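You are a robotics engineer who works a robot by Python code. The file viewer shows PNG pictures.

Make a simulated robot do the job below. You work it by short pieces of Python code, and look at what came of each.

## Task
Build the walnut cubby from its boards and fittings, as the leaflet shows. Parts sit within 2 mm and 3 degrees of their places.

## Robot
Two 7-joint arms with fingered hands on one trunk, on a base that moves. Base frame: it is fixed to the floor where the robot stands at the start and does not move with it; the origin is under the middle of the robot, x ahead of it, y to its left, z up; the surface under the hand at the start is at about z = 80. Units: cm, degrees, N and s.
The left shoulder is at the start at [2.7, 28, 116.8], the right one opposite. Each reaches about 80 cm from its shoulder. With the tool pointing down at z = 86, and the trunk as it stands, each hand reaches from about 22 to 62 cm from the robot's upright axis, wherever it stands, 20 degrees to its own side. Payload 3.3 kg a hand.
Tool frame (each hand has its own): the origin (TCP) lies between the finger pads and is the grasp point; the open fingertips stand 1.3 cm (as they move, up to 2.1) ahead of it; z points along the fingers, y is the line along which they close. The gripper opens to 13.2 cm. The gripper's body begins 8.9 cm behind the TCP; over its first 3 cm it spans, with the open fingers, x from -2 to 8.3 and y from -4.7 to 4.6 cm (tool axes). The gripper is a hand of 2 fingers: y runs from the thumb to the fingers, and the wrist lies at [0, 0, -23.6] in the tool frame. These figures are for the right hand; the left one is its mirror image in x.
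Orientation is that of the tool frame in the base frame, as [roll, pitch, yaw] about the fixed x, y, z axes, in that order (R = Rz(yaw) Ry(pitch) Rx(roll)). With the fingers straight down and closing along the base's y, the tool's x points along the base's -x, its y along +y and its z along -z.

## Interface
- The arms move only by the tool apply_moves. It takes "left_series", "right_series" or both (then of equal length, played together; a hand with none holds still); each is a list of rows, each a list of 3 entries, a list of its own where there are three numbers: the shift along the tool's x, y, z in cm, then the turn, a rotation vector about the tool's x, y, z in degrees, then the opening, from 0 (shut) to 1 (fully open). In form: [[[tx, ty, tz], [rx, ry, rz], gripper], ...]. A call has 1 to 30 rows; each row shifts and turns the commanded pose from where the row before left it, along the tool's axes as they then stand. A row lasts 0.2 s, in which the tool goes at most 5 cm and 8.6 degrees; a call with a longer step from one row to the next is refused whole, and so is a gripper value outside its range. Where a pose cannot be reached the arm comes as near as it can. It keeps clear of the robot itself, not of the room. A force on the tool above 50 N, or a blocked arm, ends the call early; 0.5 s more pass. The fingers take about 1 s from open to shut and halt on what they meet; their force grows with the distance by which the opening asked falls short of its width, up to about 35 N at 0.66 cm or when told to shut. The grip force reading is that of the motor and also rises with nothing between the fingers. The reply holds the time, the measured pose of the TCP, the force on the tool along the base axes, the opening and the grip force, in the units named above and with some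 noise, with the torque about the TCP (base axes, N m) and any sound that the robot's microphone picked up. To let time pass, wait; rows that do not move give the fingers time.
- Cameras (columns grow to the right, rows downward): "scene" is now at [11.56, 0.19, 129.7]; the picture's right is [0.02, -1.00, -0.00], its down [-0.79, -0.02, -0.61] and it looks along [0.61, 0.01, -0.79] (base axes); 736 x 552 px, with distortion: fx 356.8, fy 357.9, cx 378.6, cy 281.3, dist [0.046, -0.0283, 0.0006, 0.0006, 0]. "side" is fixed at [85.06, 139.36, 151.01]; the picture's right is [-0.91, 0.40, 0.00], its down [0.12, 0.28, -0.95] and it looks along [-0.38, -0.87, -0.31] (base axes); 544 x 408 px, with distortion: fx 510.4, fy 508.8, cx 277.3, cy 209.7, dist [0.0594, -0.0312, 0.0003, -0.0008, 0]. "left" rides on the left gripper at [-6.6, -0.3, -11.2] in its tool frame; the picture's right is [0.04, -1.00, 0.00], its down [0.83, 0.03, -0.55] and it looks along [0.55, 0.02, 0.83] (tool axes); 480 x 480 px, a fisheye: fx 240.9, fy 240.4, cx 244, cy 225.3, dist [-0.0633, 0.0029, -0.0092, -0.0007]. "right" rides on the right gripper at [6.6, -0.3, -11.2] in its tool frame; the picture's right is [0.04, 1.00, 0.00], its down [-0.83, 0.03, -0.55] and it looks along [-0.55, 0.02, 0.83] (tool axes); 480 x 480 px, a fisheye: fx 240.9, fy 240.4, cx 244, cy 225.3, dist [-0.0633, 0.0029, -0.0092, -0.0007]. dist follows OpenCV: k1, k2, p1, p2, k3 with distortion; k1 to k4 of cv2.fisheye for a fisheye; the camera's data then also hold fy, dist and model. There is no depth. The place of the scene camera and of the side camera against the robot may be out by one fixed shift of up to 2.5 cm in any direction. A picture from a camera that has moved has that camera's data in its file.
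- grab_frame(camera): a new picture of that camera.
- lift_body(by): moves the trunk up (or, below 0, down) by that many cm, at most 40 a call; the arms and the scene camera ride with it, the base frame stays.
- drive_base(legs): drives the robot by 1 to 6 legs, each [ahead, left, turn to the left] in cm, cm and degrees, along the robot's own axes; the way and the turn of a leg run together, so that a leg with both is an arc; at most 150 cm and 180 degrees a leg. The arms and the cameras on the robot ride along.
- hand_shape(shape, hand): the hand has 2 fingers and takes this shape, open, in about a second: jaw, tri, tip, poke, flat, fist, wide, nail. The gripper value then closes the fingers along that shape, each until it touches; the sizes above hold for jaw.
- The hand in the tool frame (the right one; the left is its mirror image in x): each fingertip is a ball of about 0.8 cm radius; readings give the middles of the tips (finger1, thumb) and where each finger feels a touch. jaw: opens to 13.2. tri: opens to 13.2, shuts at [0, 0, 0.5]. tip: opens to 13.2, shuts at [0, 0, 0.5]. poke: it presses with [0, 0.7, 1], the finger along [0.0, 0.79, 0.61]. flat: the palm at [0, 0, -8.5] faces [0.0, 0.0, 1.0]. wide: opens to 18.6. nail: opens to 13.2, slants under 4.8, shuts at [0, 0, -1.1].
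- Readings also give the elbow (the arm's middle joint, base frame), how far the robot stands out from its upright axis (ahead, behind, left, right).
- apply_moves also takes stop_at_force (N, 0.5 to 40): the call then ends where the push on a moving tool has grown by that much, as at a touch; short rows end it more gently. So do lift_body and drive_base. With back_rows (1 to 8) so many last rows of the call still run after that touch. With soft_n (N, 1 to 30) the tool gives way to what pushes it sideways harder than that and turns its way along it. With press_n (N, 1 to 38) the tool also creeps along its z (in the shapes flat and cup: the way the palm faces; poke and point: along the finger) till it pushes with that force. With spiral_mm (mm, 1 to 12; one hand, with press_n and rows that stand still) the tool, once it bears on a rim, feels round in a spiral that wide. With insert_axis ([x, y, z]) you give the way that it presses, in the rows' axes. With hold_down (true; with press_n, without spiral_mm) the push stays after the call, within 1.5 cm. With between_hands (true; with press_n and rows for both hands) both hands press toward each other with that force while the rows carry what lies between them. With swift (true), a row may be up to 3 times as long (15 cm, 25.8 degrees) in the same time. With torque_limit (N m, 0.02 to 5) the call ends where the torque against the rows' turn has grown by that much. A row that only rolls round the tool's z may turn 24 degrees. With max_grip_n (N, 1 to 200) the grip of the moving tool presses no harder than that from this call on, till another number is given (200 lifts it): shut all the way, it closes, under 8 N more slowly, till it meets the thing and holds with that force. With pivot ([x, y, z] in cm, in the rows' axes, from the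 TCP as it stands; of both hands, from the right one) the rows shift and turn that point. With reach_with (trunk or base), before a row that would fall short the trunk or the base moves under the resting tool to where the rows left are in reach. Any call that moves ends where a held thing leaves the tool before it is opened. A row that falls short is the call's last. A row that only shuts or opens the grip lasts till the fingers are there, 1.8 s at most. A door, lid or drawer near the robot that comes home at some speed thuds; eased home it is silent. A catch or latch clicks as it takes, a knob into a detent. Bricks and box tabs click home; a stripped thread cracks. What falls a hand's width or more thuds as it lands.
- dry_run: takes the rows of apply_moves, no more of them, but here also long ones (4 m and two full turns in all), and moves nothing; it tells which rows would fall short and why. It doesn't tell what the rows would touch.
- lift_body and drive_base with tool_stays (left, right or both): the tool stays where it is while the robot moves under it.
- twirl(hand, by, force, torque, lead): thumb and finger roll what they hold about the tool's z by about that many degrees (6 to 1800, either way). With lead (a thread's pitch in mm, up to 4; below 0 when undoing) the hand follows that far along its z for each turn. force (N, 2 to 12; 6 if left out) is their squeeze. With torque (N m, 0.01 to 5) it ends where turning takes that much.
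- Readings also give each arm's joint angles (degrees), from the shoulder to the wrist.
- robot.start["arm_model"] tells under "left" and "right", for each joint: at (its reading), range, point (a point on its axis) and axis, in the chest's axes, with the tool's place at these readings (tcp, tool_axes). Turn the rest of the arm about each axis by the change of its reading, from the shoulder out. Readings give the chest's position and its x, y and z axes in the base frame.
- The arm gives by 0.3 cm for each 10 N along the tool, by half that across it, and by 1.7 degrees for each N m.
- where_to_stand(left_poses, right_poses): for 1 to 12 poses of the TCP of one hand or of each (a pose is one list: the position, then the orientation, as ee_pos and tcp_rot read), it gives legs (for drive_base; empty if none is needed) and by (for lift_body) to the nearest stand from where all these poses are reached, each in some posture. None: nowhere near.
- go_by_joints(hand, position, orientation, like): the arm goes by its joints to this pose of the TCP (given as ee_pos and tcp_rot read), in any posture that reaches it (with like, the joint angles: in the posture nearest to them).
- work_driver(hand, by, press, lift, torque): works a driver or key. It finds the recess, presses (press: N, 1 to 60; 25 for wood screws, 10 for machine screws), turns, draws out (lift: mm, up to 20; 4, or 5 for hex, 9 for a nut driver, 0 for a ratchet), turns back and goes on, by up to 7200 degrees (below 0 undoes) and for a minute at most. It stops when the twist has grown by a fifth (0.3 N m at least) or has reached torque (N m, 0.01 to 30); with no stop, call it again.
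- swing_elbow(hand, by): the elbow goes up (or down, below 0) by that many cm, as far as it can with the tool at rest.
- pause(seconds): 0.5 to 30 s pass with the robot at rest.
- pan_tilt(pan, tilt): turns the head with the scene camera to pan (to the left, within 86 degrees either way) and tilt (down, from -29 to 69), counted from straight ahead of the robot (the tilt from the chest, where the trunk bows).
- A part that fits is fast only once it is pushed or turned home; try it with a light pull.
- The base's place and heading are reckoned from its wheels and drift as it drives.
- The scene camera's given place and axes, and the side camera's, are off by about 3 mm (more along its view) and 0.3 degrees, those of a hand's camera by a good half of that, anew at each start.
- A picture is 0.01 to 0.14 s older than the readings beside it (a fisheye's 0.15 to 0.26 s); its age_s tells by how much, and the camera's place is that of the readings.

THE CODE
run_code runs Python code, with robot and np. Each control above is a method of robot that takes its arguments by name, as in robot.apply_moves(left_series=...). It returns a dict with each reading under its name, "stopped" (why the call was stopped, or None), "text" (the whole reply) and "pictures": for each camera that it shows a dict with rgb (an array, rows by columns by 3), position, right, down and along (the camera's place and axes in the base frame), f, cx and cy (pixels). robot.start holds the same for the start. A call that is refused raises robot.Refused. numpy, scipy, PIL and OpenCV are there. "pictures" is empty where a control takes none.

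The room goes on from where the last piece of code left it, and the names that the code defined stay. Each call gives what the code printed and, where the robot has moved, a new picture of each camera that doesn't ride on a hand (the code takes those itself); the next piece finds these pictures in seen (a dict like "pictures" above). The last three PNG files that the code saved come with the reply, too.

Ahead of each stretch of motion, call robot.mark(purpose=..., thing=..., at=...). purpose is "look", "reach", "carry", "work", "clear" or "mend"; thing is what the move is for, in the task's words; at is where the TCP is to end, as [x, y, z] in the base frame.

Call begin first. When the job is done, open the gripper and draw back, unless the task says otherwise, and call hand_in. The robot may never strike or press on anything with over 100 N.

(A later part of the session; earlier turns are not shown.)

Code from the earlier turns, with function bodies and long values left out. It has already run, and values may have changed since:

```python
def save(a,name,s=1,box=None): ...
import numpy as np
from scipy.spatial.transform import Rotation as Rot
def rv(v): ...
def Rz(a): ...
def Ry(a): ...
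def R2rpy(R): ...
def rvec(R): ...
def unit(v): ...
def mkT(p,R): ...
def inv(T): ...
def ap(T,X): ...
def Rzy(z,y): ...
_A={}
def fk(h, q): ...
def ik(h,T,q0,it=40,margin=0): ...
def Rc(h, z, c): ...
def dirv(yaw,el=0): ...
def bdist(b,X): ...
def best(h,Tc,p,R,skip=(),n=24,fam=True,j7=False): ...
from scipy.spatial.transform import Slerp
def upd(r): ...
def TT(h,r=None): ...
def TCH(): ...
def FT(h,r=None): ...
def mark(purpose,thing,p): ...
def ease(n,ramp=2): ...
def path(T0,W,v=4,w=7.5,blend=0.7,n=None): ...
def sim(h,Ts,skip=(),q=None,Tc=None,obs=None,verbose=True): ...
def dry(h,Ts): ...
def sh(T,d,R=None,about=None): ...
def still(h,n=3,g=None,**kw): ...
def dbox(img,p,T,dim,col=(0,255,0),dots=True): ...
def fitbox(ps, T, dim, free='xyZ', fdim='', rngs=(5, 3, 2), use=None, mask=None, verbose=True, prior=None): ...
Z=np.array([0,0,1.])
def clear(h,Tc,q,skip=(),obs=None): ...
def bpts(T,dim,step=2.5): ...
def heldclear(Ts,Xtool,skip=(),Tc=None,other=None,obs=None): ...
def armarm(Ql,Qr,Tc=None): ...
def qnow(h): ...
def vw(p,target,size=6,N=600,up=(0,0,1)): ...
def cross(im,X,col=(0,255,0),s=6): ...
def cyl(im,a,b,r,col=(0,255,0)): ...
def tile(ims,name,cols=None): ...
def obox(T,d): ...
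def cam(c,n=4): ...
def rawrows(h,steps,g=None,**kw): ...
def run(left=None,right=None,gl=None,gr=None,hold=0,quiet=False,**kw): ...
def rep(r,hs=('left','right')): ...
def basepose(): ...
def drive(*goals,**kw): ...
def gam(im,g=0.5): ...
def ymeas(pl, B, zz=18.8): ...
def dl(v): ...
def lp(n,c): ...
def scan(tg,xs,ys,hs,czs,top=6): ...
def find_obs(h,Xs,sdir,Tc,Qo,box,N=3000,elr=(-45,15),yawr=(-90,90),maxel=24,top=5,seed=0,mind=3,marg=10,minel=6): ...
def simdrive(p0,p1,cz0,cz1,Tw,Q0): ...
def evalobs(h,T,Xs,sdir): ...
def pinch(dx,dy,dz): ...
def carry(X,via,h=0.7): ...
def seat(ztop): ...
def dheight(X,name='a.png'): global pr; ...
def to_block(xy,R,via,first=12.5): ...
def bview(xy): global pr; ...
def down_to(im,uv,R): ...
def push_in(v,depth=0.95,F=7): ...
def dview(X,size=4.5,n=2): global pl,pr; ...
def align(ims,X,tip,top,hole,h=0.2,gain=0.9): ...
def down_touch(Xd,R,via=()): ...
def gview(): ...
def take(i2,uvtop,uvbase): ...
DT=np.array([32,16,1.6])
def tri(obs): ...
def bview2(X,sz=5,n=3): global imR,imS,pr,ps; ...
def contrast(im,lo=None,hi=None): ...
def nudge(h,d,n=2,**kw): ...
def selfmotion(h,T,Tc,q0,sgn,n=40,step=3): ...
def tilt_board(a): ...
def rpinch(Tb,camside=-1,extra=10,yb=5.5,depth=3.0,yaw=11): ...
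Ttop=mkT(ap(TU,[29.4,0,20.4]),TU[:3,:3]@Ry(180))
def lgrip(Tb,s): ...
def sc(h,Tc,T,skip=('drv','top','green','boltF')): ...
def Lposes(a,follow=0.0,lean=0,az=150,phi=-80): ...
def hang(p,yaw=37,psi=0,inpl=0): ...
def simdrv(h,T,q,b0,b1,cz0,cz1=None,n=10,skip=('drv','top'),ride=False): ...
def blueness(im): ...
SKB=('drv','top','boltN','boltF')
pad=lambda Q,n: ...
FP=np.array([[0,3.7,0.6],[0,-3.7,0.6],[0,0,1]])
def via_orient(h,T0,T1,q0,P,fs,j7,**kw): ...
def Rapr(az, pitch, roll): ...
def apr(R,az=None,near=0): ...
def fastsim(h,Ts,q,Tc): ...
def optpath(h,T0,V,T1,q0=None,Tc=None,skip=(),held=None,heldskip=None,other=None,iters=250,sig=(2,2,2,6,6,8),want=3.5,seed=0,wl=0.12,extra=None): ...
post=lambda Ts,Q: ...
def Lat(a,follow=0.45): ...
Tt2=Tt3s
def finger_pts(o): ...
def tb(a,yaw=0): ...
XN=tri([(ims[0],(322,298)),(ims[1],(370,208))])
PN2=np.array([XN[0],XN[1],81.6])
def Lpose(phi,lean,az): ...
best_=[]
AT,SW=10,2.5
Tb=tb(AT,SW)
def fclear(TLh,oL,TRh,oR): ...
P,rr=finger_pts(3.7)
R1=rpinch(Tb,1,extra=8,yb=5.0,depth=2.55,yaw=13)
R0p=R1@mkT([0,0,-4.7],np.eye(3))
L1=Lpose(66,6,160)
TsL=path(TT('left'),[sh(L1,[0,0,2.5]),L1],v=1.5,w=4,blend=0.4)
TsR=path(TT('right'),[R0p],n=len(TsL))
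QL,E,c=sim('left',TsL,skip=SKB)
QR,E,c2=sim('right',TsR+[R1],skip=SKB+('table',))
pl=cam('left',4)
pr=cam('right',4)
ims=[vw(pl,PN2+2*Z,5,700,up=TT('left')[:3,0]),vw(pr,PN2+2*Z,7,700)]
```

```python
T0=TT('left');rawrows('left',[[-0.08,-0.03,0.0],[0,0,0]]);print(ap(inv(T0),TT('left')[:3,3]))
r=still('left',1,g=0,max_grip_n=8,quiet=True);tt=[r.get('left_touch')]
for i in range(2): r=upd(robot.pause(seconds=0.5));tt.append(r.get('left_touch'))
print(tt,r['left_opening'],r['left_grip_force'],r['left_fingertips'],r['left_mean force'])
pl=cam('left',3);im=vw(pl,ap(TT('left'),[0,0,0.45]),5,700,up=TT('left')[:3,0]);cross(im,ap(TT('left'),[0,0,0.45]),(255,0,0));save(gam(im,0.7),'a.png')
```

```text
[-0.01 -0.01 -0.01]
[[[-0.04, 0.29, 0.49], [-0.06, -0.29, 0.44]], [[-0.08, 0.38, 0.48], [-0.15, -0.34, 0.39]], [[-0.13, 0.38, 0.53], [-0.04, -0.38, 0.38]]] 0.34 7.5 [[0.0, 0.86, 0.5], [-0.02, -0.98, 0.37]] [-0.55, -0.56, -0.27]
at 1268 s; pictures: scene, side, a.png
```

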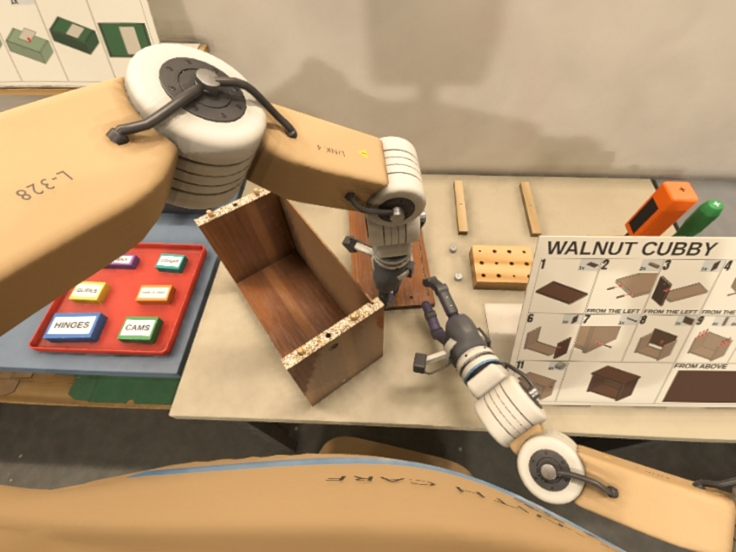

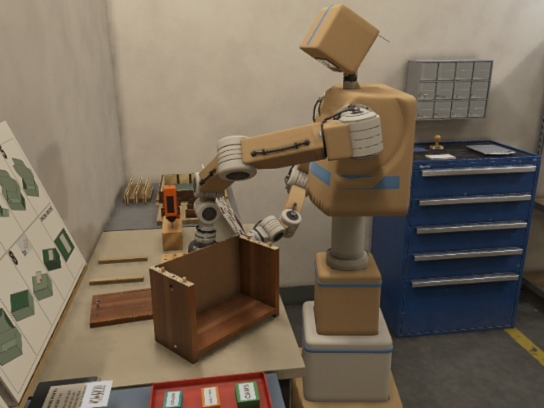

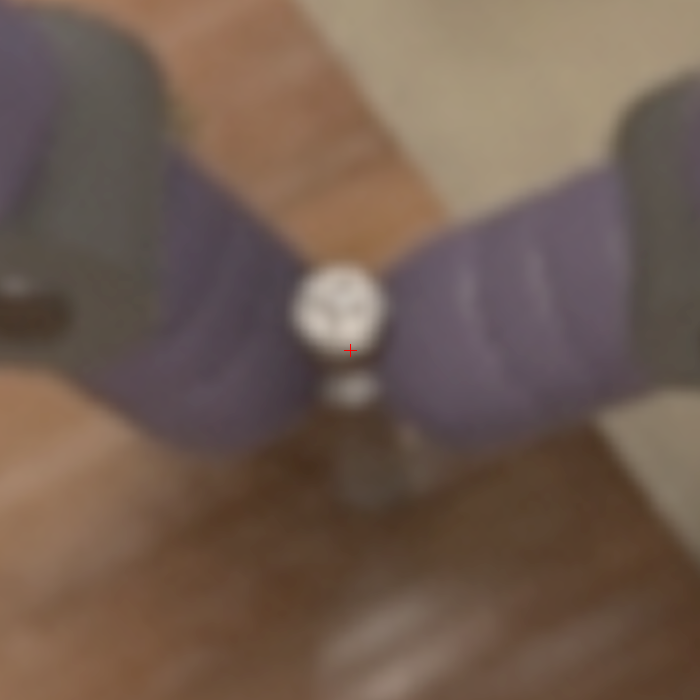

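```python
T0=TT('left');rawrows('left',[[0,0,0],[-0.13,0,0],[0,0,0]],g=0.08);print(ap(inv(T0),TT('left')[:3,3]))
r=still('left',1,g=0,max_grip_n=9,quiet=True);tt=[r.get('left_touch')]
for i in range(2): r=upd(robot.pause(seconds=0.5));tt.append(r.get('left_touch'))
print(tt,r['left_opening'],r['left_grip_force'],r['left_fingertips'],r['left_mean force']);print(np.mean([t for t in tt if t and None not in t],axis=(0,1)))
pl=cam('left',3);im=vw(pl,ap(TT('left'),[0,0,0.45]),5,700,up=TT('left')[:3,0]);cross(im,ap(TT('left'),[0,0,0.45]),(255,0,0));save(gam(im,0.7),'a.png')
```

```text
[-0.04  0.   -0.01]
[[[-0.11, 0.27, 0.48], [-0.12, -0.31, 0.32]], [[-0.1, 0.3, 0.44], [-0.17, -0.28, 0.41]], [[-0.11, 0.32, 0.53], [-0.2, -0.25, 0.41]]] 0.36 9.1 [[-0.04, 0.9, 0.54], [0.07, -0.9, 0.31]] [-1.06, -0.38, 0.05]
[-0.14  0.01  0.43]
at 1271 s; pictures: scene, side, a.png
```

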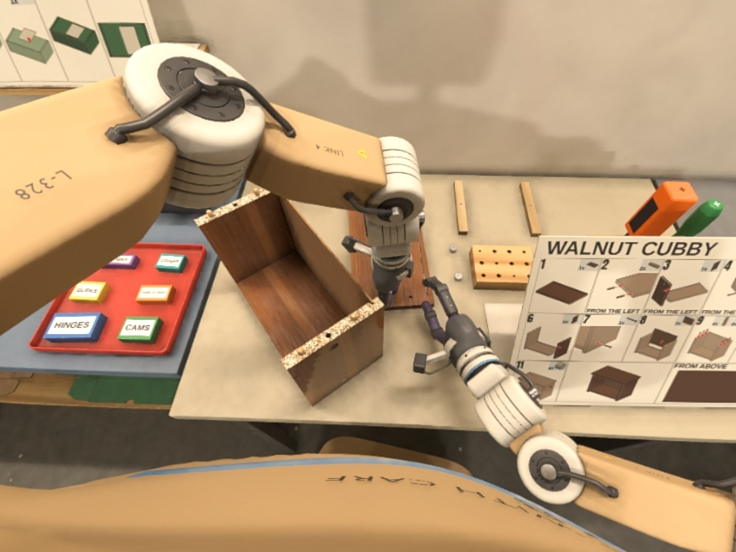

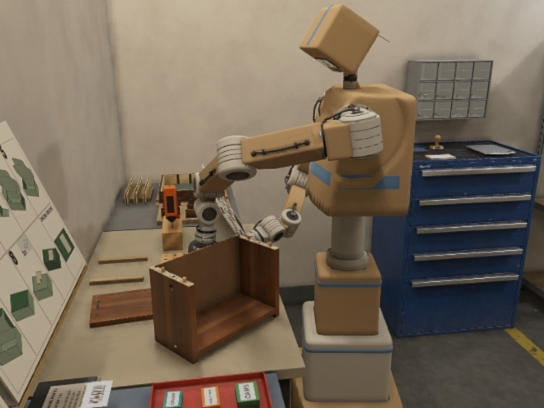

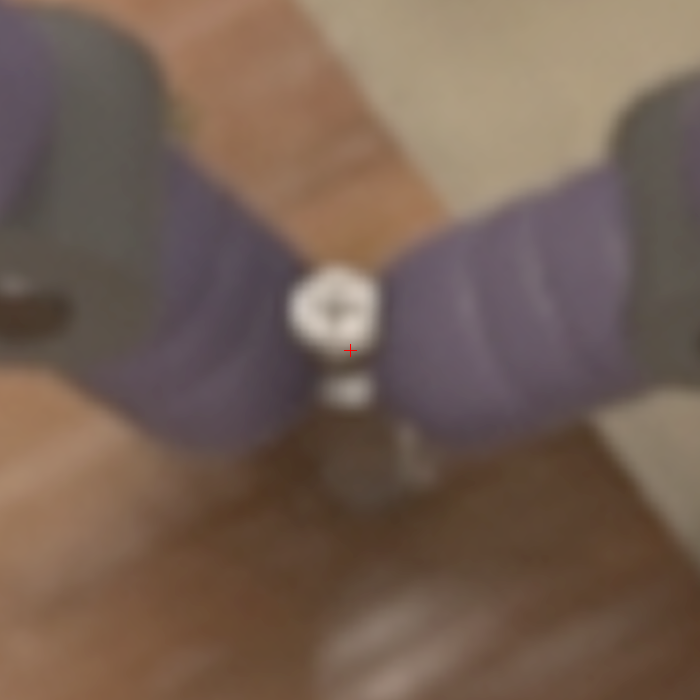

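```python
T0=TT('left');rawrows('left',[[0,0,0],[-0.2,0,0],[0,0,0],[0,0,0]],g=0.08);dd=ap(inv(T0),TT('left')[:3,3]);print(dd)
pl=cam('left',3);im=vw(pl,ap(TT('left'),[0,0,0.45]),5,700,up=TT('left')[:3,0]);cross(im,ap(TT('left'),[0,0,0.45]),(255,0,0));save(gam(im,0.7),'a.png')
```

```text
[-0.16 -0.07 -0.04]
at 1273 s; pictures: scene, side, a.png
```

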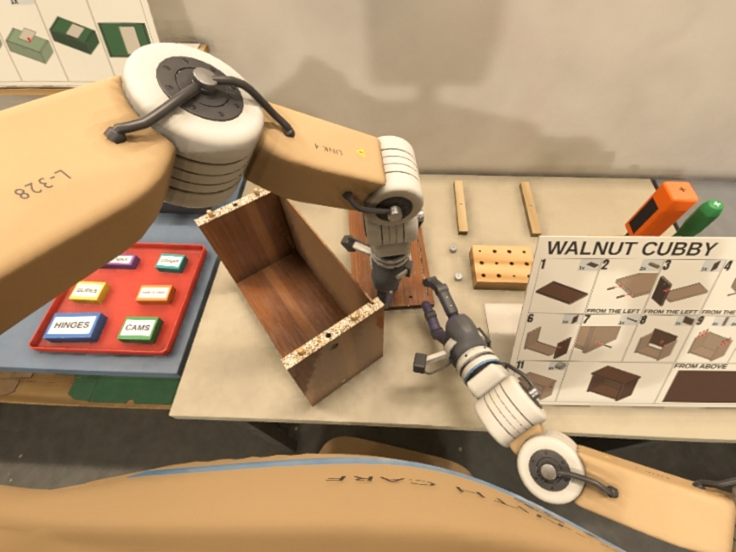

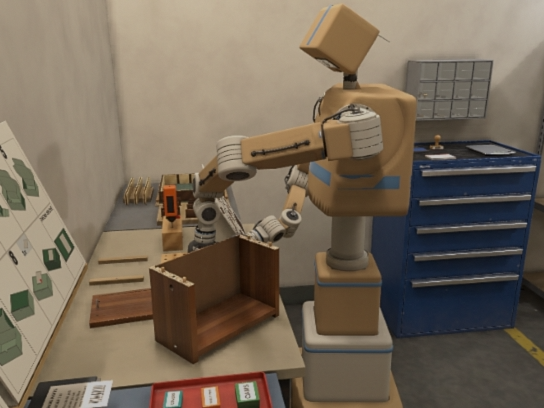

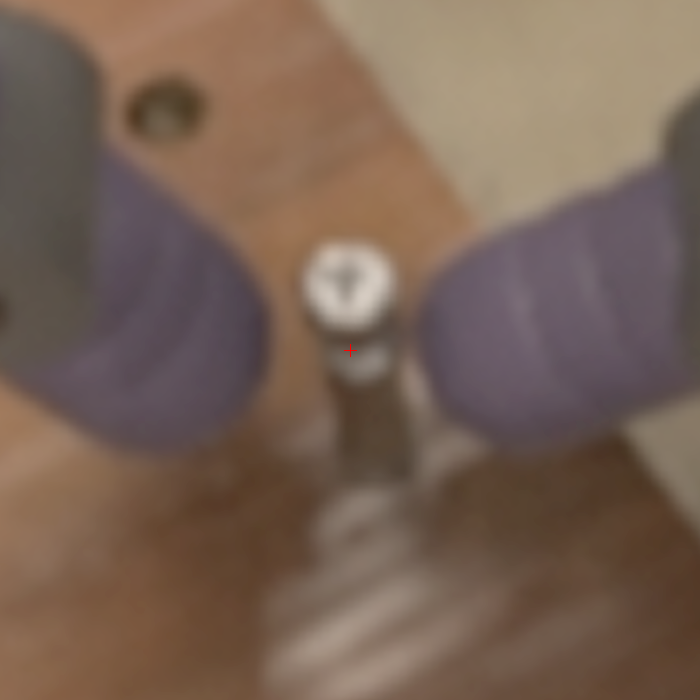

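```python
r=still('left',1,g=0,max_grip_n=10,quiet=True);tt=[r.get('left_touch')]
r=upd(robot.pause(seconds=0.6));tt.append(r.get('left_touch'));m=np.mean([t for t in tt if t and None not in t],axis=(0,1));print(tt,m,r['left_opening'],r['left_grip_force'])
if abs(m[0])<0.11:
    TLb=TT('left');e=ease(7)[0];TsL=[tb(AT*k,SW*k)@inv(Tt2)@TLb for k in e]
    TR0=TT('right');TsR=[TR0]*7+path(TR0,[R1],n=5);TsL+=[TsL[-1]]*5
    mark("carry","top board's near end",TsL[-1][:3,3])
    r=run(left=TsL,right=TsR,hold=1)
    pr=cam('right',1);p_=dict(pr);p_['rgb']=pr['rgb'].copy();dbox(p_['rgb'],p_,Tb,DT);save(p_,'a.png')
```

```text
[[[0.01, 0.43, 0.51], [0.04, -0.27, 0.27]], [[0.06, 0.41, 0.51], [-0.02, -0.32, 0.31]]] [0.02 0.06 0.4 ] 0.38 10.1
t 1278.1 stopped: None chest z 131.6 {'left_touch': [[0.02, 0.25, 0.53], [-0.01, -0.35, 0.43]]}
  left p [49.24 19.55 89.26] z [-0.075, -0.059, -0.995] y [-0.93, 0.365, 0.049] F [ 0.1 -0.5 -3. ] M [0.02 0.   0.04] open 0.34 gf 10.2 tips [[-0.02, 0.86, 0.53], [0.03, -0.86, 0.44]] q [85, -9, -123, 46, -60, 23, -38]
  right p [49.38 15.86 86.01] z [0.885, 0.352, -0.305] y [0.31, 0.043, 0.95] F [-0.4 -0.2  0.3] M [0.   0.   0.01] open 3.74 gf 0.0 tips [[0.09, 2.68, 0.54], [-0.03, -2.76, 0.35]] q [25, 7, -86, 66, 34, -14, 43]
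at 1278 s; pictures: scene, side, a.png
```

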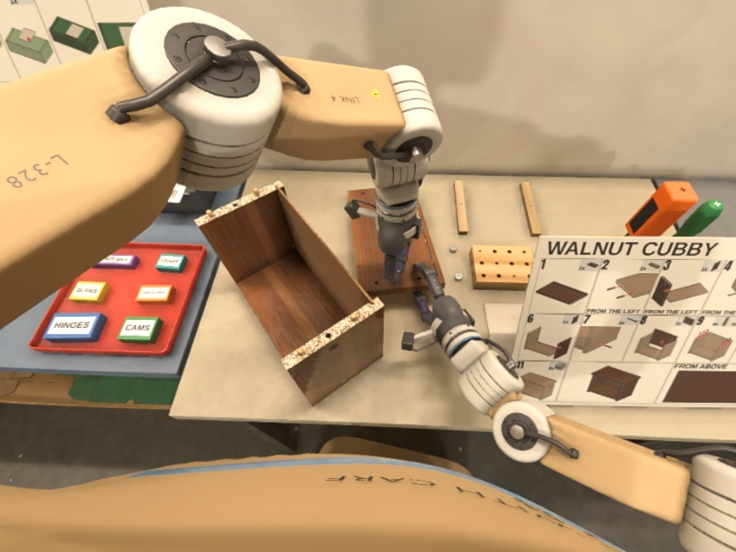

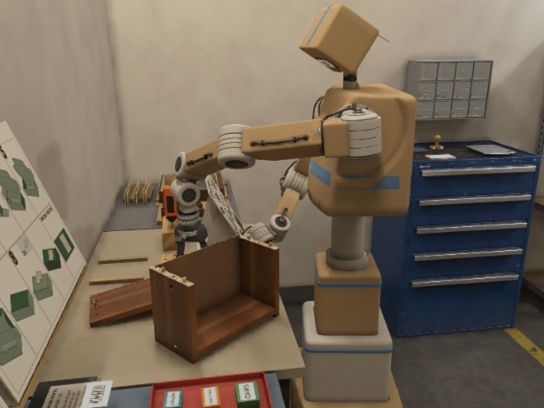

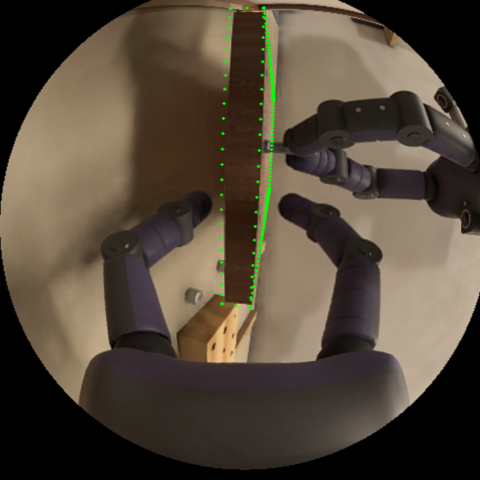

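```python
mark("reach","top board",ap(TT('right'),[0,0,0.5]))
rawrows('right',[[0,0.05,0.45]])
r=still('right',2,g=0,max_grip_n=200);print(r.get('left_touch'),FT('left')[0].round(1))
pr=cam('right',2);pl=cam('left',2);ps=cam('scene',2)
Tb1,d=fitbox([pr,ps],Tb,DT,free='xyzXYZ',verbose=2)
print('pinch in board',ap(inv(Tb1),ap(TT('right'),[0,0,0.4])))
p_=dict(pr);p_['rgb']=pr['rgb'].copy();dbox(p_['rgb'],p_,Tb1,DT);save(p_,'a.png')
```

```text
t 1280.9 stopped: None chest z 131.61 {'left_mean force': [-0.22, -0.23, -2.97], 'left_touch': [[0.05, 0.37, 0.57], [-0.02, -0.29, 0.3]], 'right_mean force': [0.44, 0.13, 0.06], 'right_touch': [[0.07, 0.82, 0.51], [0.03, -0.83, 0.32]]}
  right p [49.88 15.93 85.95] z [0.886, 0.353, -0.302] y [0.307, 0.042, 0.951] F [ 1.5  0.8 -0.2] M [ 0.01 -0.15 -0.03] open 1.33 gf 34.8 tips [[-0.01, 1.34, 0.43], [-0.04, -1.25, 0.36]] q [25, 6, -85, 64, 34, -13, 44]
[[0.05, 0.37, 0.57], [-0.02, -0.29, 0.3]] [-0.8 -0.2 -1.7]
fit c [62.45 20.92 83.66] o [47.78 10.85 85.66] rpy [-0.3   9.88  7.72] dim [32.  16.   1.6] n 282 mad 0.29
    right [(1, 27, -0.05), (3, 37, 0.04), (4, 21, -1.47), (5, 23, 0.35), (7, 23, -0.18)]
    scene [(1, 44, 0.12), (2, 40, -0.21), (4, 18, -0.14), (5, 21, 0.15), (7, 22, 0.45)]
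pinch in board [3.06 4.84 0.73]
at 1281 s; pictures: scene, side, a.png
```

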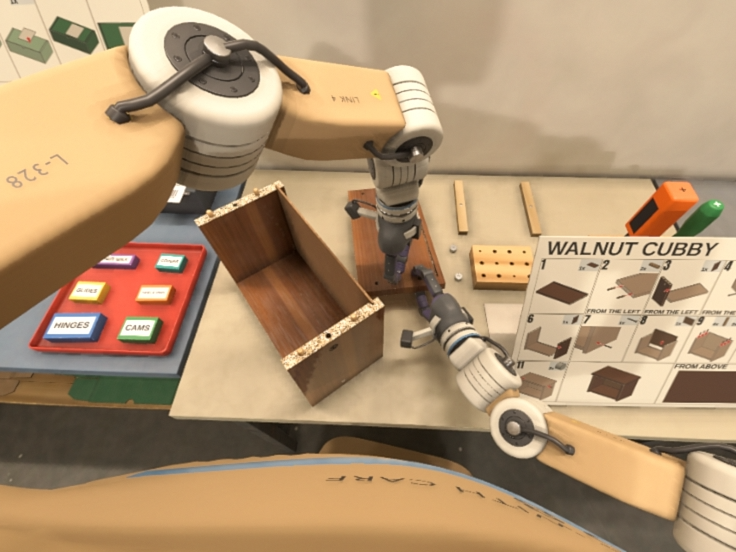

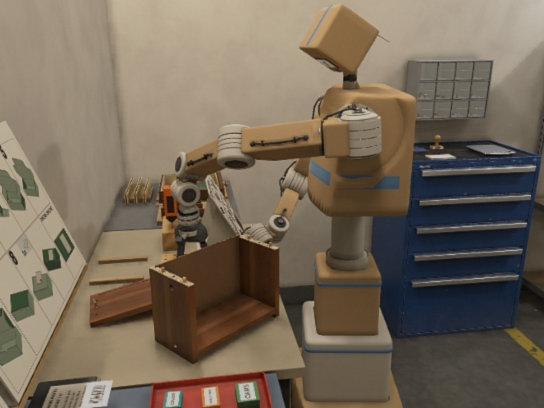

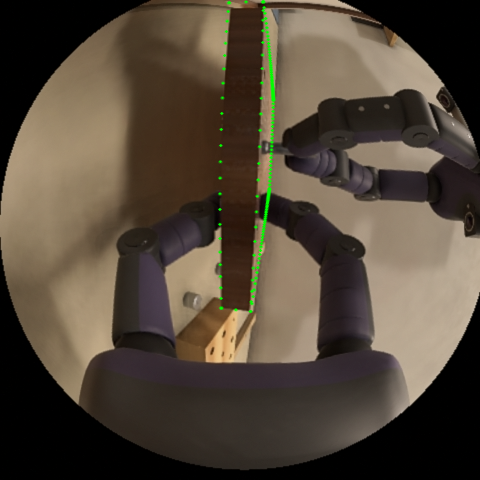

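```python
TR=TT('right');GR1=inv(Tb1)@TR
PB=np.array([3.06,4.84,0.8]);zb=unit(GR1[:3,2]*[1,1,0]);R0=Rzy(zb,[0,0,np.sign(GR1[2,1])]);GR0=mkT(PB-0.4*zb,R0);print(np.degrees(np.arctan2(zb[1],zb[0])))
SKT=('top','boltN','boltF');b_=basepose()
def chestz(z):
    T=TCH();T[2,3]=z;return T
for cz in (131.6,139):
  Tc=chestz(cz)
  for p in [(47,11,112),(45,12,113),(44,13,114),(49,9,113)]:
    for inpl in (8,13):
      o=[]
      for yaw in (10,22,32):
        Hb=hang(p,yaw,0,inpl);Gp=lgrip(Hb,1);Ga=Gp@mkT([0,0,-11],np.eye(3))
        s,q,i=best('left',Tc,Gp[:3,3],Gp[:3,:3],skip=SKT,j7=True);s2,q2,i2=best('left',Tc,Ga[:3,3],Ga[:3,:3],skip=SKT,j7=True)
        o.append((yaw,int(sc('right',Tc,Hb@GR0,SKT)),int(s),None if i is None else i[1],int(s2),None if i2 is None else i2[1]))
      print(cz,p,inpl,o)
```

```text
13.4959673997693
131.6 (47, 11, 112) 8 [(10, 1, 14, 'Uback', 2, 'Uback'), (22, 0, 17, 'Uback', 8, 'Uback'), (32, 0, 10, 'Ur', 2, 'Ur')]
131.6 (47, 11, 112) 13 [(10, 0, 6, 'Uback', -2, 'Uback'), (22, 0, 10, 'Uback', 3, 'Uback'), (32, 0, 2, 'Ur', -1, 'Ur')]
131.6 (45, 12, 113) 8 [(10, 4, 18, 'Uback', 11, 'Uback'), (22, 3, 15, 'Ur', 13, 'Ur'), (32, 1, 10, 'Ur', 4, 'Ur')]
131.6 (45, 12, 113) 13 [(10, 1, 14, 'Uback', 5, 'Uback'), (22, 1, 14, 'Ur', 9, 'Ur'), (32, 0, 4, 'Ur', -2, 'Ur')]
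131.6 (44, 13, 114) 8 [(10, 5, 17, 'Uback', 18, 'Uback'), (22, 3, 16, 'Uback', 15, 'Ur'), (32, 2, 14, 'self', 8, 'self')]
131.6 (44, 13, 114) 13 [(10, 1, 17, 'Uback', 12, 'Uback'), (22, 0, 14, 'Ur', 9, 'Ur'), (32, 0, 8, 'Ur', 1, 'Ur')]
131.6 (49, 9, 113) 8 [(10, 0, 15, 'Uback', 2, 'Uback'), (22, 0, 16, 'Uback', 2, 'Uback'), (32, -1, 15, 'Ur', 4, 'Uback')]
131.6 (49, 9, 113) 13 [(10, -1, 7, 'Uback', -1, 'Uback'), (22, -1, 8, 'Uback', -4, 'Uback'), (32, -1, 8, 'Ur', -3, 'Uback')]
139 (47, 11, 112) 8 [(10, 6, 14, 'Uback', 2, 'Uback'), (22, 4, 17, 'Uback', 8, 'Uback'), (32, 2, 14, 'Ur', 2, 'Ur')]
139 (47, 11, 112) 13 [(10, 0, 6, 'Uback', -2, 'Uback'), (22, 0, 10, 'Uback', 3, 'Uback'), (32, 0, 6, 'Ur', -1, 'Ur')]
139 (45, 12, 113) 8 [(10, 8, 18, 'Uback', 11, 'Uback'), (22, 6, 15, 'Ur', 13, 'Ur'), (32, 5, 14, 'Ur', 4, 'Ur')]
139 (45, 12, 113) 13 [(10, 2, 14, 'Uback', 5, 'Uback'), (22, 2, 14, 'Ur', 9, 'Ur'), (32, 2, 9, 'Ur', -2, 'Ur')]
139 (44, 13, 114) 8 [(10, 8, 17, 'Uback', 18, 'Uback'), (22, 6, 16, 'Uback', 15, 'Ur'), (32, 5, 15, 'Uback', 8, 'Ur')]
139 (44, 13, 114) 13 [(10, 1, 17, 'Uback', 12, 'Uback'), (22, 2, 14, 'Ur', 9, 'Ur'), (32, 1, 12, 'self', 1, 'Ur')]
139 (49, 9, 113) 8 [(10, 2, 15, 'Uback', 2, 'Uback'), (22, 0, 16, 'Uback', 2, 'Uback'), (32, 0, 17, 'Uback', 4, 'Uback')]
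139 (49, 9, 113) 13 [(10, 0, 7, 'Uback', -1, 'Uback'), (22, 0, 8, 'Uback', -4, 'Uback'), (32, 0, 9, 'Uback', -3, 'Uback')]
at 1281 s; pictures: none, as the robot has not moved
```

```python
def lgrip2(Tb,skew):
    R=Tb[:3,:3]@Rz(skew);R=Rc('left',-R[:,1],R[:,0]);return mkT(ap(Tb,[16,8,0.8])-0.4*R[:,2],R)
print(lgrip2(hang([0,0,0],22,0,11),11)[:3,2].round(2),lgrip2(hang([0,0,0],22,0,11),-11)[:3,2].round(2))
SKW=11 if abs(lgrip2(hang([0,0,0],22,0,11),11)[2,2])<0.05 else -11
def chest2(x,y,hd,z):
    T=TCH();b=basepose();D=mkT([x,y,0],Rz(hd))@inv(mkT([b[0],b[1],0],Rz(b[2])));T=D@T;T[2,3]=z;return T
for bp in [(4.5,21.4,-3),(4.5,21.4,4),(6.4,22,8),(3,24,8)]:
 for cz in (131.6,138):
  Tc=chest2(*bp,cz)
  for p in [(48,12,112),(50,15,112),(47,16,113)]:
      o=[]
      for yaw in (12,24):
        Hb=hang(p,yaw,0,11);Gp=lgrip2(Hb,SKW);Ga=Gp@mkT([0,0,-11],np.eye(3))
        s,q,i=best('left',Tc,Gp[:3,3],Gp[:3,:3],skip=SKT,j7=True);s2,q2,i2=best('left',Tc,Ga[:3,3],Ga[:3,:3],skip=SKT,j7=True)
        o.append((yaw,int(sc('right',Tc,Hb@GR0,SKT)),int(s),None if i is None else i[1],int(s2),None if i2 is None else i2[1]))
      print(bp,cz,p,o)
  print('    F',int(sc('left',Tc,lgrip2(Ttop,SKW),SKT)),int(sc('left',Tc,sh(lgrip2(Ttop,SKW),[0,0,8]),SKT)),'R1',int(sc('right',Tc,TR,SKT+('table',))))
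```

```text
[ 0.37 -0.93  0.  ] [ 0.35 -0.86  0.37]
(4.5, 21.4, -3) 131.6 (48, 12, 112) [(12, 2, 18, 'Uback', 18, 'Uback'), (24, 1, 16, 'Uback', 24, 'Uback')]
(4.5, 21.4, -3) 131.6 (50, 15, 112) [(12, 0, 15, 'Uback', 22, 'Uback'), (24, 0, 13, 'Uback', 28, 'Uback')]
(4.5, 21.4, -3) 131.6 (47, 16, 113) [(12, 1, 14, 'Uback', 33, 'Uback'), (24, 1, 14, 'Uback', 21, 'Ur')]
    F 36 31 R1 8
(4.5, 21.4, -3) 138 (48, 12, 112) [(12, 12, 18, 'Uback', 18, 'Uback'), (24, 11, 16, 'Uback', 24, 'Uback')]
(4.5, 21.4, -3) 138 (50, 15, 112) [(12, 3, 15, 'Uback', 22, 'Uback'), (24, 2, 13, 'Uback', 28, 'Uback')]
(4.5, 21.4, -3) 138 (47, 16, 113) [(12, 7, 14, 'Uback', 33, 'Uback'), (24, 6, 14, 'Uback', 31, 'Ur')]
    F 36 42 R1 6
(4.5, 21.4, 4) 131.6 (48, 12, 112) [(12, 10, 18, 'Uback', 18, 'Uback'), (24, 6, 16, 'Uback', 24, 'Uback')]
(4.5, 21.4, 4) 131.6 (50, 15, 112) [(12, 1, 15, 'Uback', 22, 'Uback'), (24, 0, 13, 'Uback', 28, 'Uback')]
(4.5, 21.4, 4) 131.6 (47, 16, 113) [(12, 10, 14, 'Uback', 33, 'Uback'), (24, 8, 14, 'Uback', 28, 'Ur')]
    F 36 38 R1 8
(4.5, 21.4, 4) 138 (48, 12, 112) [(12, 14, 18, 'Uback', 18, 'Uback'), (24, 15, 16, 'Uback', 24, 'Uback')]
(4.5, 21.4, 4) 138 (50, 15, 112) [(12, 11, 15, 'Uback', 22, 'Uback'), (24, 11, 13, 'Uback', 28, 'Uback')]
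(4.5, 21.4, 4) 138 (47, 16, 113) [(12, 15, 14, 'Uback', 33, 'Uback'), (24, 14, 14, 'Uback', 32, 'Ur')]
    F 36 42 R1 8
(6.4, 22, 8) 131.6 (48, 12, 112) [(12, 12, 18, 'Uback', 18, 'Uback'), (24, 11, 16, 'Uback', 24, 'Uback')]
(6.4, 22, 8) 131.6 (50, 15, 112) [(12, 9, 15, 'Uback', 22, 'Uback'), (24, 7, 13, 'Uback', 28, 'Uback')]
(6.4, 22, 8) 131.6 (47, 16, 113) [(12, 12, 14, 'Uback', 33, 'Uback'), (24, 17, 14, 'Uback', 28, 'Ur')]
    F 36 38 R1 8
(6.4, 22, 8) 138 (48, 12, 112) [(12, 9, 18, 'Uback', 18, 'Uback'), (24, 19, 16, 'Uback', 24, 'Uback')]
(6.4, 22, 8) 138 (50, 15, 112) [(12, 10, 15, 'Uback', 22, 'Uback'), (24, 16, 13, 'Uback', 28, 'Uback')]
(6.4, 22, 8) 138 (47, 16, 113) [(12, 10, 14, 'Uback', 33, 'Uback'), (24, 12, 14, 'Uback', 32, 'Ur')]
    F 36 42 R1 8
(3, 24, 8) 131.6 (48, 12, 112) [(12, 11, 18, 'Uback', 18, 'Uback'), (24, 10, 16, 'Uback', 24, 'Uback')]
(3, 24, 8) 131.6 (50, 15, 112) [(12, 4, 15, 'Uback', 22, 'Uback'), (24, 1, 13, 'Uback', 28, 'Uback')]
(3, 24, 8) 131.6 (47, 16, 113) [(12, 7, 14, 'Uback', 33, 'Uback'), (24, 5, 14, 'Uback', 32, 'Ur')]
    F 36 42 R1 8
(3, 24, 8) 138 (48, 12, 112) [(12, 17, 18, 'Uback', 18, 'Uback'), (24, 16, 16, 'Uback', 24, 'Uback')]
(3, 24, 8) 138 (50, 15, 112) [(12, 14, 15, 'Uback', 22, 'Uback'), (24, 13, 13, 'Uback', 28, 'Uback')]
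(3, 24, 8) 138 (47, 16, 113) [(12, 13, 14, 'Uback', 33, 'Uback'), (24, 15, 14, 'Uback', 32, 'Ur')]
    F 36 42 R1 8
at 1281 s; pictures: none, as the robot has not moved
```

```python
BC=(5,22,6);HP=np.array([47,15,112.8]);HY=18
Hb=hang(HP,HY,0,11);Gp=lgrip2(Hb,SKW);Lwait=Gp@mkT([0,0,-19],np.eye(3));print(Lwait[:3,3])
TL0=TT('left');Lup=sh(TL0,[0,0.3,4.5]);Sl=Slerp([0,1],Rot.from_matrix([TL0[:3,:3],Lwait[:3,:3]]))
Wl=[Lup,mkT([48.5,21,104],Sl(0.15).as_matrix()),mkT([46,25,111],Sl(0.5).as_matrix()),Lwait]
TsL=path(TL0,Wl,v=4,w=7.5,blend=0.5);QL,E,c=sim('left',TsL,skip=SKT);armarm(QL,qnow('right')[None].repeat(len(QL),0));heldclear(TsL,FP,skip=SKT);print(dry('left',TsL).split('\n')[0])
def simdrv(h,T,q,b0,b1,cz0,cz1=None,n=10,skip=('drv','top'),ride=False):
    Q=[];E=[];C=[];cz1=cz0 if cz1 is None else cz1
    for f in np.linspace(0,1,n+1):
        Tc=chest2(*(np.array(b0)*(1-f)+np.array(b1)*f),cz0*(1-f)+cz1*f)
        if not ride: qq,e,P=ik(h,inv(Tc)@T,q,25,margin=1);q=qq[0];E.append(e[0])
        else: E.append(0)
        Q.append(q);c,ww=clear(h,Tc,q[None],skip);C.append((round(float(c[0]),1),ww[0]))
    Q=np.array(Q);A=_A[h];m=np.minimum(Q-A['lo'],A['hi']-Q)
    print('drv',h,'err %.1f'%max(E),'clear',min(C),'margin %.0f j%d@%d'%(m.min(),m.min(0).argmin()+1,m.min(1).argmin()),Q[-1].round());return Q
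qL=simdrv('left',Lwait,QL[-1],basepose(),BC,131.6,skip=SKT)[-1];qR=simdrv('right',TR,qnow('right'),basepose(),BC,131.6,skip=SKT+('table',))[-1]
yaw0=R2rpy(Tb1[:3,:3])[2];P0=ap(Tb1,PB);e0=dirv(yaw0,0)
CORN=np.array([[x,y,z] for x in (0,32) for y in (0,16) for z in (0,1.6)])
def swingT(th,dx,dy=0,inpl=0,yaw=None,lift_=0):
    R=Rz(yaw0 if yaw is None else yaw)@Ry(th)@Rz(-inpl);T=mkT(-R@PB,R);T[2,3]+=80+lift_-ap(T,CORN)[:,2].min();T[:2,3]+=(P0+dx*e0+dy*np.cross(Z,e0))[:2];return T
def GRf(f):
    R=Slerp([0,1],Rot.from_matrix([GR1[:3,:3],GR0[:3,:3]]))(f).as_matrix();return mkT(PB-0.4*R[:,2],R)
SWK=[(18,1.0,0,0,0.5),(28,2.5,0,0,1),(45,3.5,0,0,1),(62,3,0,0,1),(78,2,0,0,1),(88,1,0,4,1)]
Bs=[swingT(*k[:4]) for k in SWK];Wr=[B@GRf(k[4]) for B,k in zip(Bs,SWK)]
Bl=swingT(90,0,-1,10,lift_=3);Wr+=[Bl@GR0,Hb@GR0]
TsR=path(TR,Wr,v=2.5,w=4,blend=0.6)
for cz in (131.6,137):
    Tc=chest2(*BC,cz);QR,E,c=sim('right',TsR,q=qR,Tc=Tc,skip=SKT+('table',));print(c.round(1)[::2]);print(QR[::4].round())
BP=ap(inv(GR0),np.r_[bpts(np.eye(4),DT),[[1.8,8.4,4.4],[30.2,8.4,4.4]]]);heldclear(TsR[5:],BP,skip=SKT,Tc=Tc,other={'left':qL[None]})
```

```text
[ 41.01  33.45 112.8 ]
sim left n 16 err 0.0@3 clear 4.7 Uback@2 margin 14 j2@0 qend [ 47.  82. -97. 127.  25.  23. -36.]
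arm-arm 5.6@0
held {}
every row is in reach
drv left err 0.0 clear (12.1, 'Ur') margin 17 j4@0 [ 59.  58. -92. 112.   9.  25. -29.]
drv right err 0.0 clear (2.1, 'leaf') margin 28 j2@0 [ 17.  20. -82.  79.  51. -19.  40.]
sim right n 27 err 22.2@26 clear -0.9 self@10 margin 1 j2@10 qend [  23.   -0.  -25.  129.   15. -114.    8.]
[ 2.1  2.4  3.8  5.2  1.9 -0.9  1.3  4.1  4.1  4.4  4.2  3.2  2.6  3.1]
[[  18.   21.  -82.   83.   50.  -22.   39.]
 [  27.   29.  -73.  109.   31.  -53.   42.]
 [  19.   -8.   -4.  111.  -66.  -84.   65.]
 [  28.  -22.   -1.  108.  -22. -111.   20.]
 [  33.  -13.  -16.  101.   15. -114.    5.]
 [  32.   -9.  -21.  103.   15. -114.   11.]
 [  21.   -1.  -25.  125.   15. -114.    9.]]
sim right n 27 err 10.3@26 clear -0.2 self@11 margin 1 j2@11 qend [  97.  -14.   29.    3.  -83. -114.   85.]
[ 2.1  2.4  3.8  5.2  7.3  2.   0.   1.9  3.4  4.8  7.2 15.4 15.1 14.8]
[[  16.   14.  -82.   64.   48.  -12.   47.]
 [  25.   27.  -75.   98.   31.  -44.   45.]
 [  25.   18.  -35.  107.  -40.  -68.   77.]
 [  23.  -22.    4.  104.  -37. -102.   29.]
 [  34.  -22.    3.   94.  -18. -114.   20.]
 [  46.  -22.    3.   76.  -23. -114.   31.]
 [  94.  -14.   28.    3.  -83. -114.   87.]]
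held {'leaf': (6.0, 21), 'table': (-0.3, 9), 'block': (2.9, 15), 'Ub': (5.8, 13), 'cam1': (4.7, 11), 'cam2': (1.6, 14), 'Uback': (4.4, 0)}
at 1281 s; pictures: scene, side
```

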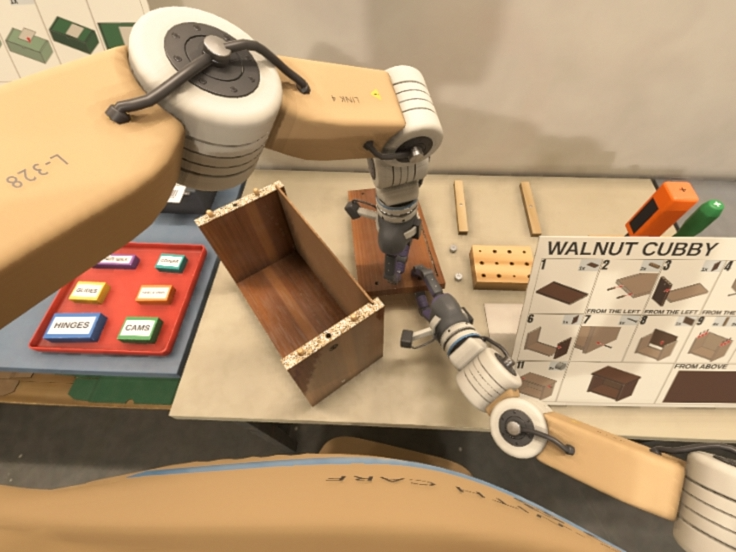

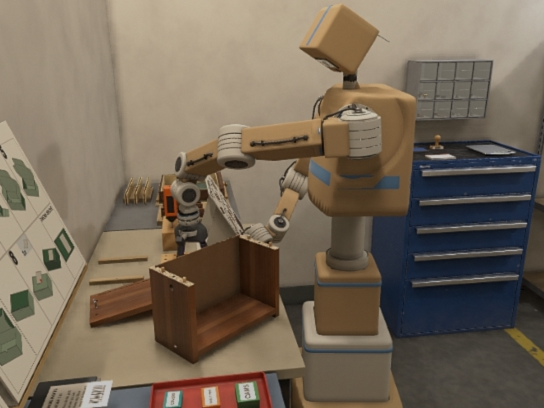

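```python
for cz in (131.6,137):
  Tc=chest2(*BC,cz)
  for k in (1,2):
    Ta=path(TR,Wr[:k+1],v=2.5,w=4,blend=0.6);qa=sim('right',Ta,q=qR,Tc=Tc,verbose=False)[0][-1];Tbb=path(Wr[k],Wr[k+1:],v=2.5,w=4,blend=0.6)
    print('cz',cz,'at',SWK[k][0],qa.round(),ap(Tc,fk('right',qa)[2][0,3]).round(1))
    o=selfmotion('right',Wr[k],Tc,qa,1,n=60)
    for q1,e in o[5::6]:
        Q,E,c=sim('right',Tbb,q=q1,Tc=Tc,verbose=False,skip=SKT+('table',));A=_A['right'];m=np.minimum(Q-A['lo'],A['hi']-Q)
        print('    ',q1.round(),e.round(1),'clr',clear('right',Tc,q1[None],SKT)[0].round(1),'-> err %.1f clr %.1f margin %.0f j%d'%(E.max(),c.min(),m.min(),m.min(0).argmin()+1),Q[-1].round())
```

```text
cz 131.6 at 28 [ 26.  28. -76. 105.  37. -47.  38.] [ 22.9 -15.7 107.5]
     [ 35.  30. -88. 105.  41. -50.  46.] [ 25.9 -16.2 109.7] clr [3.1] -> err 11.9 clr -1.1 margin 1 j2 [ 103.  -14.   31.    3.  -83. -114.   85.]
     [  44.   30. -101.  105.   45.  -53.   54.] [ 28.7 -16.1 112. ] clr [3.1] -> err 0.0 clr 3.4 margin 1 j5 [ 138.   -4. -125.   62.  -83.   61.  133.]
     [  53.   29. -113.  104.   48.  -56.   62.] [ 31.3 -15.4 114.5] clr [3.1] -> err 0.0 clr 3.4 margin 1 j5 [ 138.   -4. -125.   62.  -83.   61.  133.]
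     [  61.   26. -125.  104.   49.  -59.   72.] [ 33.6 -14.1 117.1] clr [3.1] -> err 0.0 clr 3.4 margin 1 j5 [ 138.   -4. -125.   62.  -83.   61.  133.]
     [  69.   22. -136.  104.   50.  -63.   82.] [ 35.6 -12.2 119.8] clr [3.1] -> err 0.0 clr 3.4 margin 1 j5 [ 138.   -4. -125.   62.  -83.   61.  133.]
     [  76.   17. -146.  104.   48.  -66.   94.] [ 37.1 -10.  122.5] clr [3.1] -> err 0.0 clr 3.4 margin 1 j5 [ 138.   -4. -125.   62.  -83.   61.  133.]
cz 131.6 at 45 [ 19.   2. -14. 112. -56. -79.  68.] [ 21.6  -4.6 105. ]
     [ 23.   5. -17. 111. -65. -77.  81.] [ 23.4  -5.9 105.9] clr [5.7] -> err 22.7 clr -2.2 margin 1 j2 [  19.   -5.  -22.  130.    7. -114.   10.]
     [ 28.  10. -23. 111. -72. -74.  95.] [ 25.6  -7.9 107.2] clr [6.9] -> err 22.7 clr -2.2 margin 1 j2 [  19.   -5.  -22.  130.    7. -114.   10.]
     [ 34.  16. -32. 110. -73. -70. 107.] [ 28.  -10.3 109.3] clr [7.] -> err 0.0 clr 7.3 margin 1 j5 [ 138.   -4. -125.   62.  -83.   61.  133.]
     [ 41.  21. -43. 111. -71. -66. 117.] [ 30.2 -12.4 111.9] clr [7.] -> err 0.0 clr 7.3 margin 1 j5 [ 138.   -4. -125.   62.  -83.   61.  133.]
     [ 49.  26. -55. 111. -67. -62. 125.] [ 32.2 -14.  115. ] clr [7.] -> err 0.0 clr 7.3 margin 1 j5 [ 138.   -4. -125.   62.  -83.   61.  133.]
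     [ 58.  29. -67. 112. -63. -59. 133.] [ 34.  -14.9 118.3] clr [7.] -> err 0.0 clr 7.3 margin 1 j5 [ 138.   -4. -125.   62.  -83.   61.  133.]
     [ 67.  30. -80. 112. -58. -55. 139.] [ 35.5 -15.2 121.7] clr [7.] -> err 0.0 clr 7.3 margin 1 j5 [ 138.   -4. -125.   62.  -83.   61.  133.]
     [ 77.  29. -92. 113. -53. -53. 146.] [ 36.7 -14.9 125.3] clr [7.] -> err 0.0 clr 7.3 margin 1 j5 [ 138.   -4. -125.   62.  -83.   61.  133.]
     [  86.   27. -105.  113.  -47.  -50.  152.] [ 37.6 -13.9 128.9] clr [7.] -> err 0.0 clr 7.3 margin 1 j5 [ 138.   -4. -125.   62.  -83.   61.  133.]
     [  95.   24. -117.  114.  -41.  -48.  158.] [ 38.2 -12.2 132.5] clr [7.] -> err 0.0 clr 7.3 margin 1 j5 [ 138.   -4. -125.   62.  -83.   61.  133.]
cz 137 at 28 [ 23.  25. -77.  94.  36. -38.  43.] [ 22.  -14.5 112. ]
     [ 32.  27. -90.  93.  41. -41.  51.] [ 24.8 -14.8 113.8] clr [3.1] -> err 0.0 clr 3.4 margin 1 j5 [ 129.    3. -112.   72.  -83.   44.  142.]
     [  40.   27. -103.   92.   44.  -45.   59.] [ 27.6 -14.6 115.7] clr [3.1] -> err 0.0 clr 3.4 margin 1 j5 [ 129.    3. -112.   72.  -83.   44.  142.]
     [  48.   25. -115.   92.   47.  -49.   68.] [ 30.1 -13.8 117.8] clr [3.1] -> err 0.0 clr 3.4 margin 1 j5 [ 129.    3. -112.   72.  -83.   44.  142.]
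     [  56.   22. -127.   92.   49.  -53.   78.] [ 32.4 -12.4 119.9] clr [3.1] -> err 0.0 clr 3.4 margin 1 j5 [ 129.    3. -112.   72.  -83.   44.  142.]
     [  63.   18. -138.   92.   49.  -58.   88.] [ 34.4 -10.5 122.2] clr [3.1] -> err 0.0 clr 3.4 margin 1 j5 [ 129.    3. -112.   72.  -83.   44.  142.]
cz 137 at 45 [ 26.  21. -43. 107. -29. -65.  73.] [ 24.2 -13.2 112.8]
     [ 33.  26. -52. 107. -32. -63.  86.] [ 26.8 -14.8 115.1] clr [7.] -> err 0.0 clr 7.3 margin 1 j5 [ 129.    3. -112.   72.  -83.   44.  142.]
     [ 41.  29. -62. 107. -34. -61.  97.] [ 29.2 -15.8 117.8] clr [7.] -> err 0.0 clr 7.3 margin 1 j5 [ 129.    3. -112.   72.  -83.   44.  142.]
     [ 50.  31. -73. 107. -34. -59. 108.] [ 31.5 -16.3 120.7] clr [7.] -> err 0.0 clr 7.3 margin 1 j5 [ 129.    3. -112.   72.  -83.   44.  142.]
     [ 59.  32. -85. 107. -33. -57. 118.] [ 33.5 -16.2 123.7] clr [7.] -> err 0.0 clr 7.3 margin 1 j5 [ 129.    3. -112.   72.  -83.   44.  142.]
     [ 69.  31. -97. 107. -32. -55. 127.] [ 35.3 -15.6 126.9] clr [7.] -> err 0.0 clr 7.3 margin 1 j5 [ 129.    3. -112.   72.  -83.   44.  142.]
     [  78.   28. -109.  107.  -29.  -53.  136.] [ 36.8 -14.3 130.2] clr [7.] -> err 0.0 clr 7.3 margin 1 j5 [ 129.    3. -112.   72.  -83.   44.  142.]
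     [  86.   24. -121.  108.  -26.  -51.  145.] [ 37.9 -12.3 133.6] clr [7.] -> err 0.0 clr 7.3 margin 1 j5 [ 129.    3. -112.   72.  -83.   44.  142.]
     [  94.   18. -132.  108.  -22.  -49.  154.] [ 38.6  -9.6 136.8] clr [7.] -> err 0.0 clr 7.3 margin 6 j7 [ 134.    3. -121.   77.  -71.   50.  149.]
     [ 100.   10. -142.  108.  -18.  -47.  164.] [ 38.8  -6.2 139.7] clr [7.] -> err 0.0 clr 7.3 margin 1 j7 [ 139.    1. -130.   81.  -57.   55.  157.]
at 1281 s; pictures: none, as the robot has not moved
```

```python
mark("clear","near bolt of the top board",Lwait[:3,3])
r=still('left',2,g=0.16,quiet=True);print(FT('right')[0].round(1),r.get('right_touch'))
TsL=path(TT('left'),Wl,v=4,w=7.5,blend=0.5)
r=run(left=TsL,gl=[0.16]*3+[0.45],max_grip_n=200);print(FT('right')[0].round(1),r.get('right_touch'))
mark("carry","top board",(Hb@GR0)[:3,3])
r=drive(BC,tool_stays='both');r=upd(robot.pan_tilt(pan=0,tilt=52));rep(r)
pr=cam('right',2);ps=cam('scene',2)
Tb2,d=fitbox([pr,ps],Tb1,DT,free='xyzXYZ',verbose=2);print('pinch in board',ap(inv(Tb2),ap(TT('right'),[0,0,0.4])))
```

```text
[ 0.5 -0.3 -0.4] [[0.01, 0.81, 0.45], [0.07, -0.8, 0.26]]
t 1286.5 stopped: None chest z 131.63 {'right_touch': [[0.05, 0.76, 0.52], [-0.03, -0.85, 0.3]]}
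  left p [ 40.92  33.39 112.84] z [0.312, -0.95, -0.003] y [-0.95, -0.312, -0.001] F [ 0.1  0.7 -0.4] M [-0.02  0.04  0.  ] open 5.91 gf 0.1 tips [[0.05, 3.7, 0.44], [-0.03, -3.81, 0.44]] q [48, 83, -98, 129, 26, 21, -37]
[-0.9 -0.2  0. ] [[0.05, 0.76, 0.52], [-0.03, -0.85, 0.3]]
base [ 4.84 22.24  6.1 ] None None
t 1290.8 stopped: None chest z 131.52 {'right_touch': [[0.03, 0.79, 0.45], [-0.02, -0.75, 0.3]]}
  left p [ 40.95  33.37 112.85] z [0.316, -0.949, 0.003] y [-0.949, -0.316, -0.001] F [-0.1  0.5 -0.3] M [ 0.01  0.   -0.01] open 5.91 gf 0.0 tips [[0.05, 3.7, 0.44], [-0.03, -3.81, 0.44]] q [60, 58, -95, 114, 11, 23, -29]
  right p [49.88 16.05 85.91] z [0.885, 0.35, -0.307] y [0.309, 0.051, 0.95] F [ 0.6  0.2 -0.3] M [ 0.05 -0.11 -0.02] open 1.34 gf 35.0 tips [[0.04, 1.23, 0.42], [-0.04, -1.25, 0.36]] q [17, 21, -84, 81, 52, -20, 39]
fit c [62.6  20.82 83.56] o [47.89 10.81 85.56] rpy [-0.39  9.86  7.5 ] dim [32.  16.   1.6] n 288 mad 0.27
    right [(1, 27, -0.36), (3, 36, -0.02), (4, 19, -0.81), (5, 24, 0.21), (7, 24, -0.27)]
    scene [(1, 48, 0.04), (2, 36, -0.04), (4, 20, -0.23), (5, 24, 0.14), (7, 24, 0.36)]
pinch in board [2.95 5.02 0.78]
at 1291 s; pictures: scene, side
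```

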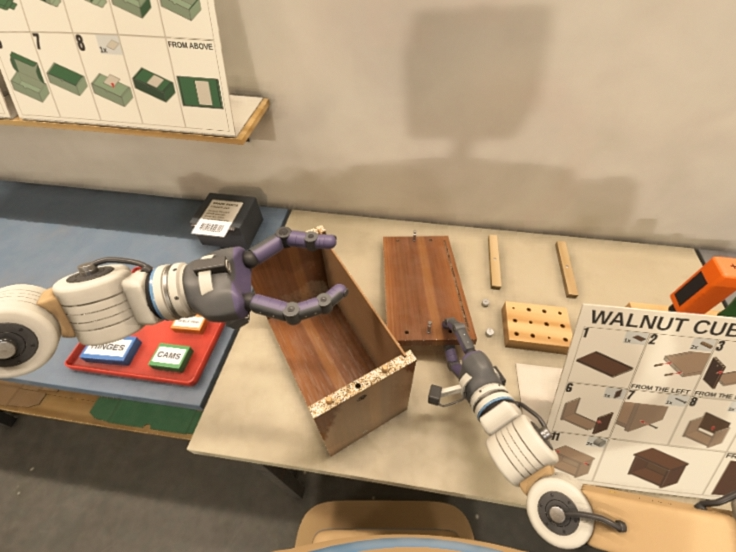

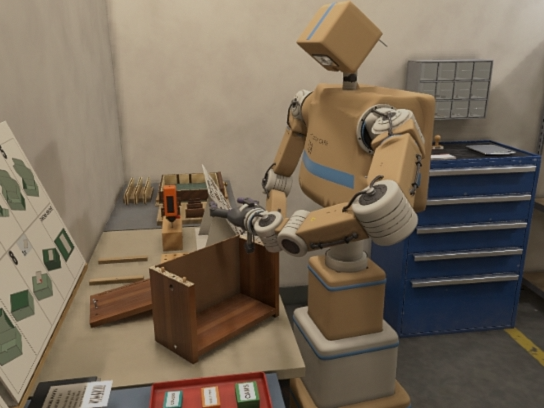

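```python
TR=TT('right');Ta=path(TR,Wr[:2],v=2,w=3,blend=0.6);QR,E,c=sim('right',Ta,skip=SKT+('table',));t=dry('right',Ta).split('\n')[0];print(t)
r=run(right=Ta,hold=2)
pr=cam('right',2);ps=cam('scene',2)
Tb3,d=fitbox([pr,ps],TT('right')@inv(GR0),DT,free='xyzXYZ',verbose=2);print('pinch in board',ap(inv(Tb3),ap(TT('right'),[0,0,0.4])),'rel rot',rvec((inv(Tb3)@TT('right'))[:3,:3]@GR0[:3,:3].T),'low',ap(Tb3,CORN)[:,2].min())
p_=dict(pr);p_['rgb']=pr['rgb'].copy();dbox(p_['rgb'],p_,Tb3,DT);save(p_,'a.png')
```

```text
sim right n 6 err 0.0@4 clear 1.9 Ur@0 margin 33 j5@0 qend [ 26.  29. -77. 106.  37. -48.  39.]
every row is in reach
t 1292.5 stopped: None chest z 131.68 {'left_mean force': [-0.36, -0.21, 0.17], 'right_mean force': [-0.09, 0.15, -2.93], 'right_touch': [[0.05, 0.91, 0.52], [-0.02, -0.78, 0.26]]}
  right p [52.29 16.08 94.45] z [0.819, 0.344, -0.459] y [0.468, 0.062, 0.882] F [ 1.   0.  -3.1] M [ 0.01  0.07 -0.05] open 1.35 gf 34.7 tips [[0.08, 1.32, 0.47], [-0.05, -1.17, 0.3]] q [26, 29, -77, 107, 39, -48, 38]
fit c [63.89 20.79 88.06] o [50.56 10.98 94.9 ] rpy [-0.15 28.07  7.43] dim [32.  16.   1.6] n 190 mad 0.10
    right [(4, 24, -0.18), (5, 24, 0.1)]
    scene [(1, 48, -0.01), (2, 19, 0.06), (4, 23, -0.16), (5, 22, 0.3), (7, 24, 0.02)]
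pinch in board [2.69 4.93 0.73] rel rot [0.06 0.09 0.1 ] low 79.80943538944302
at 1293 s; pictures: scene, side, a.png
```

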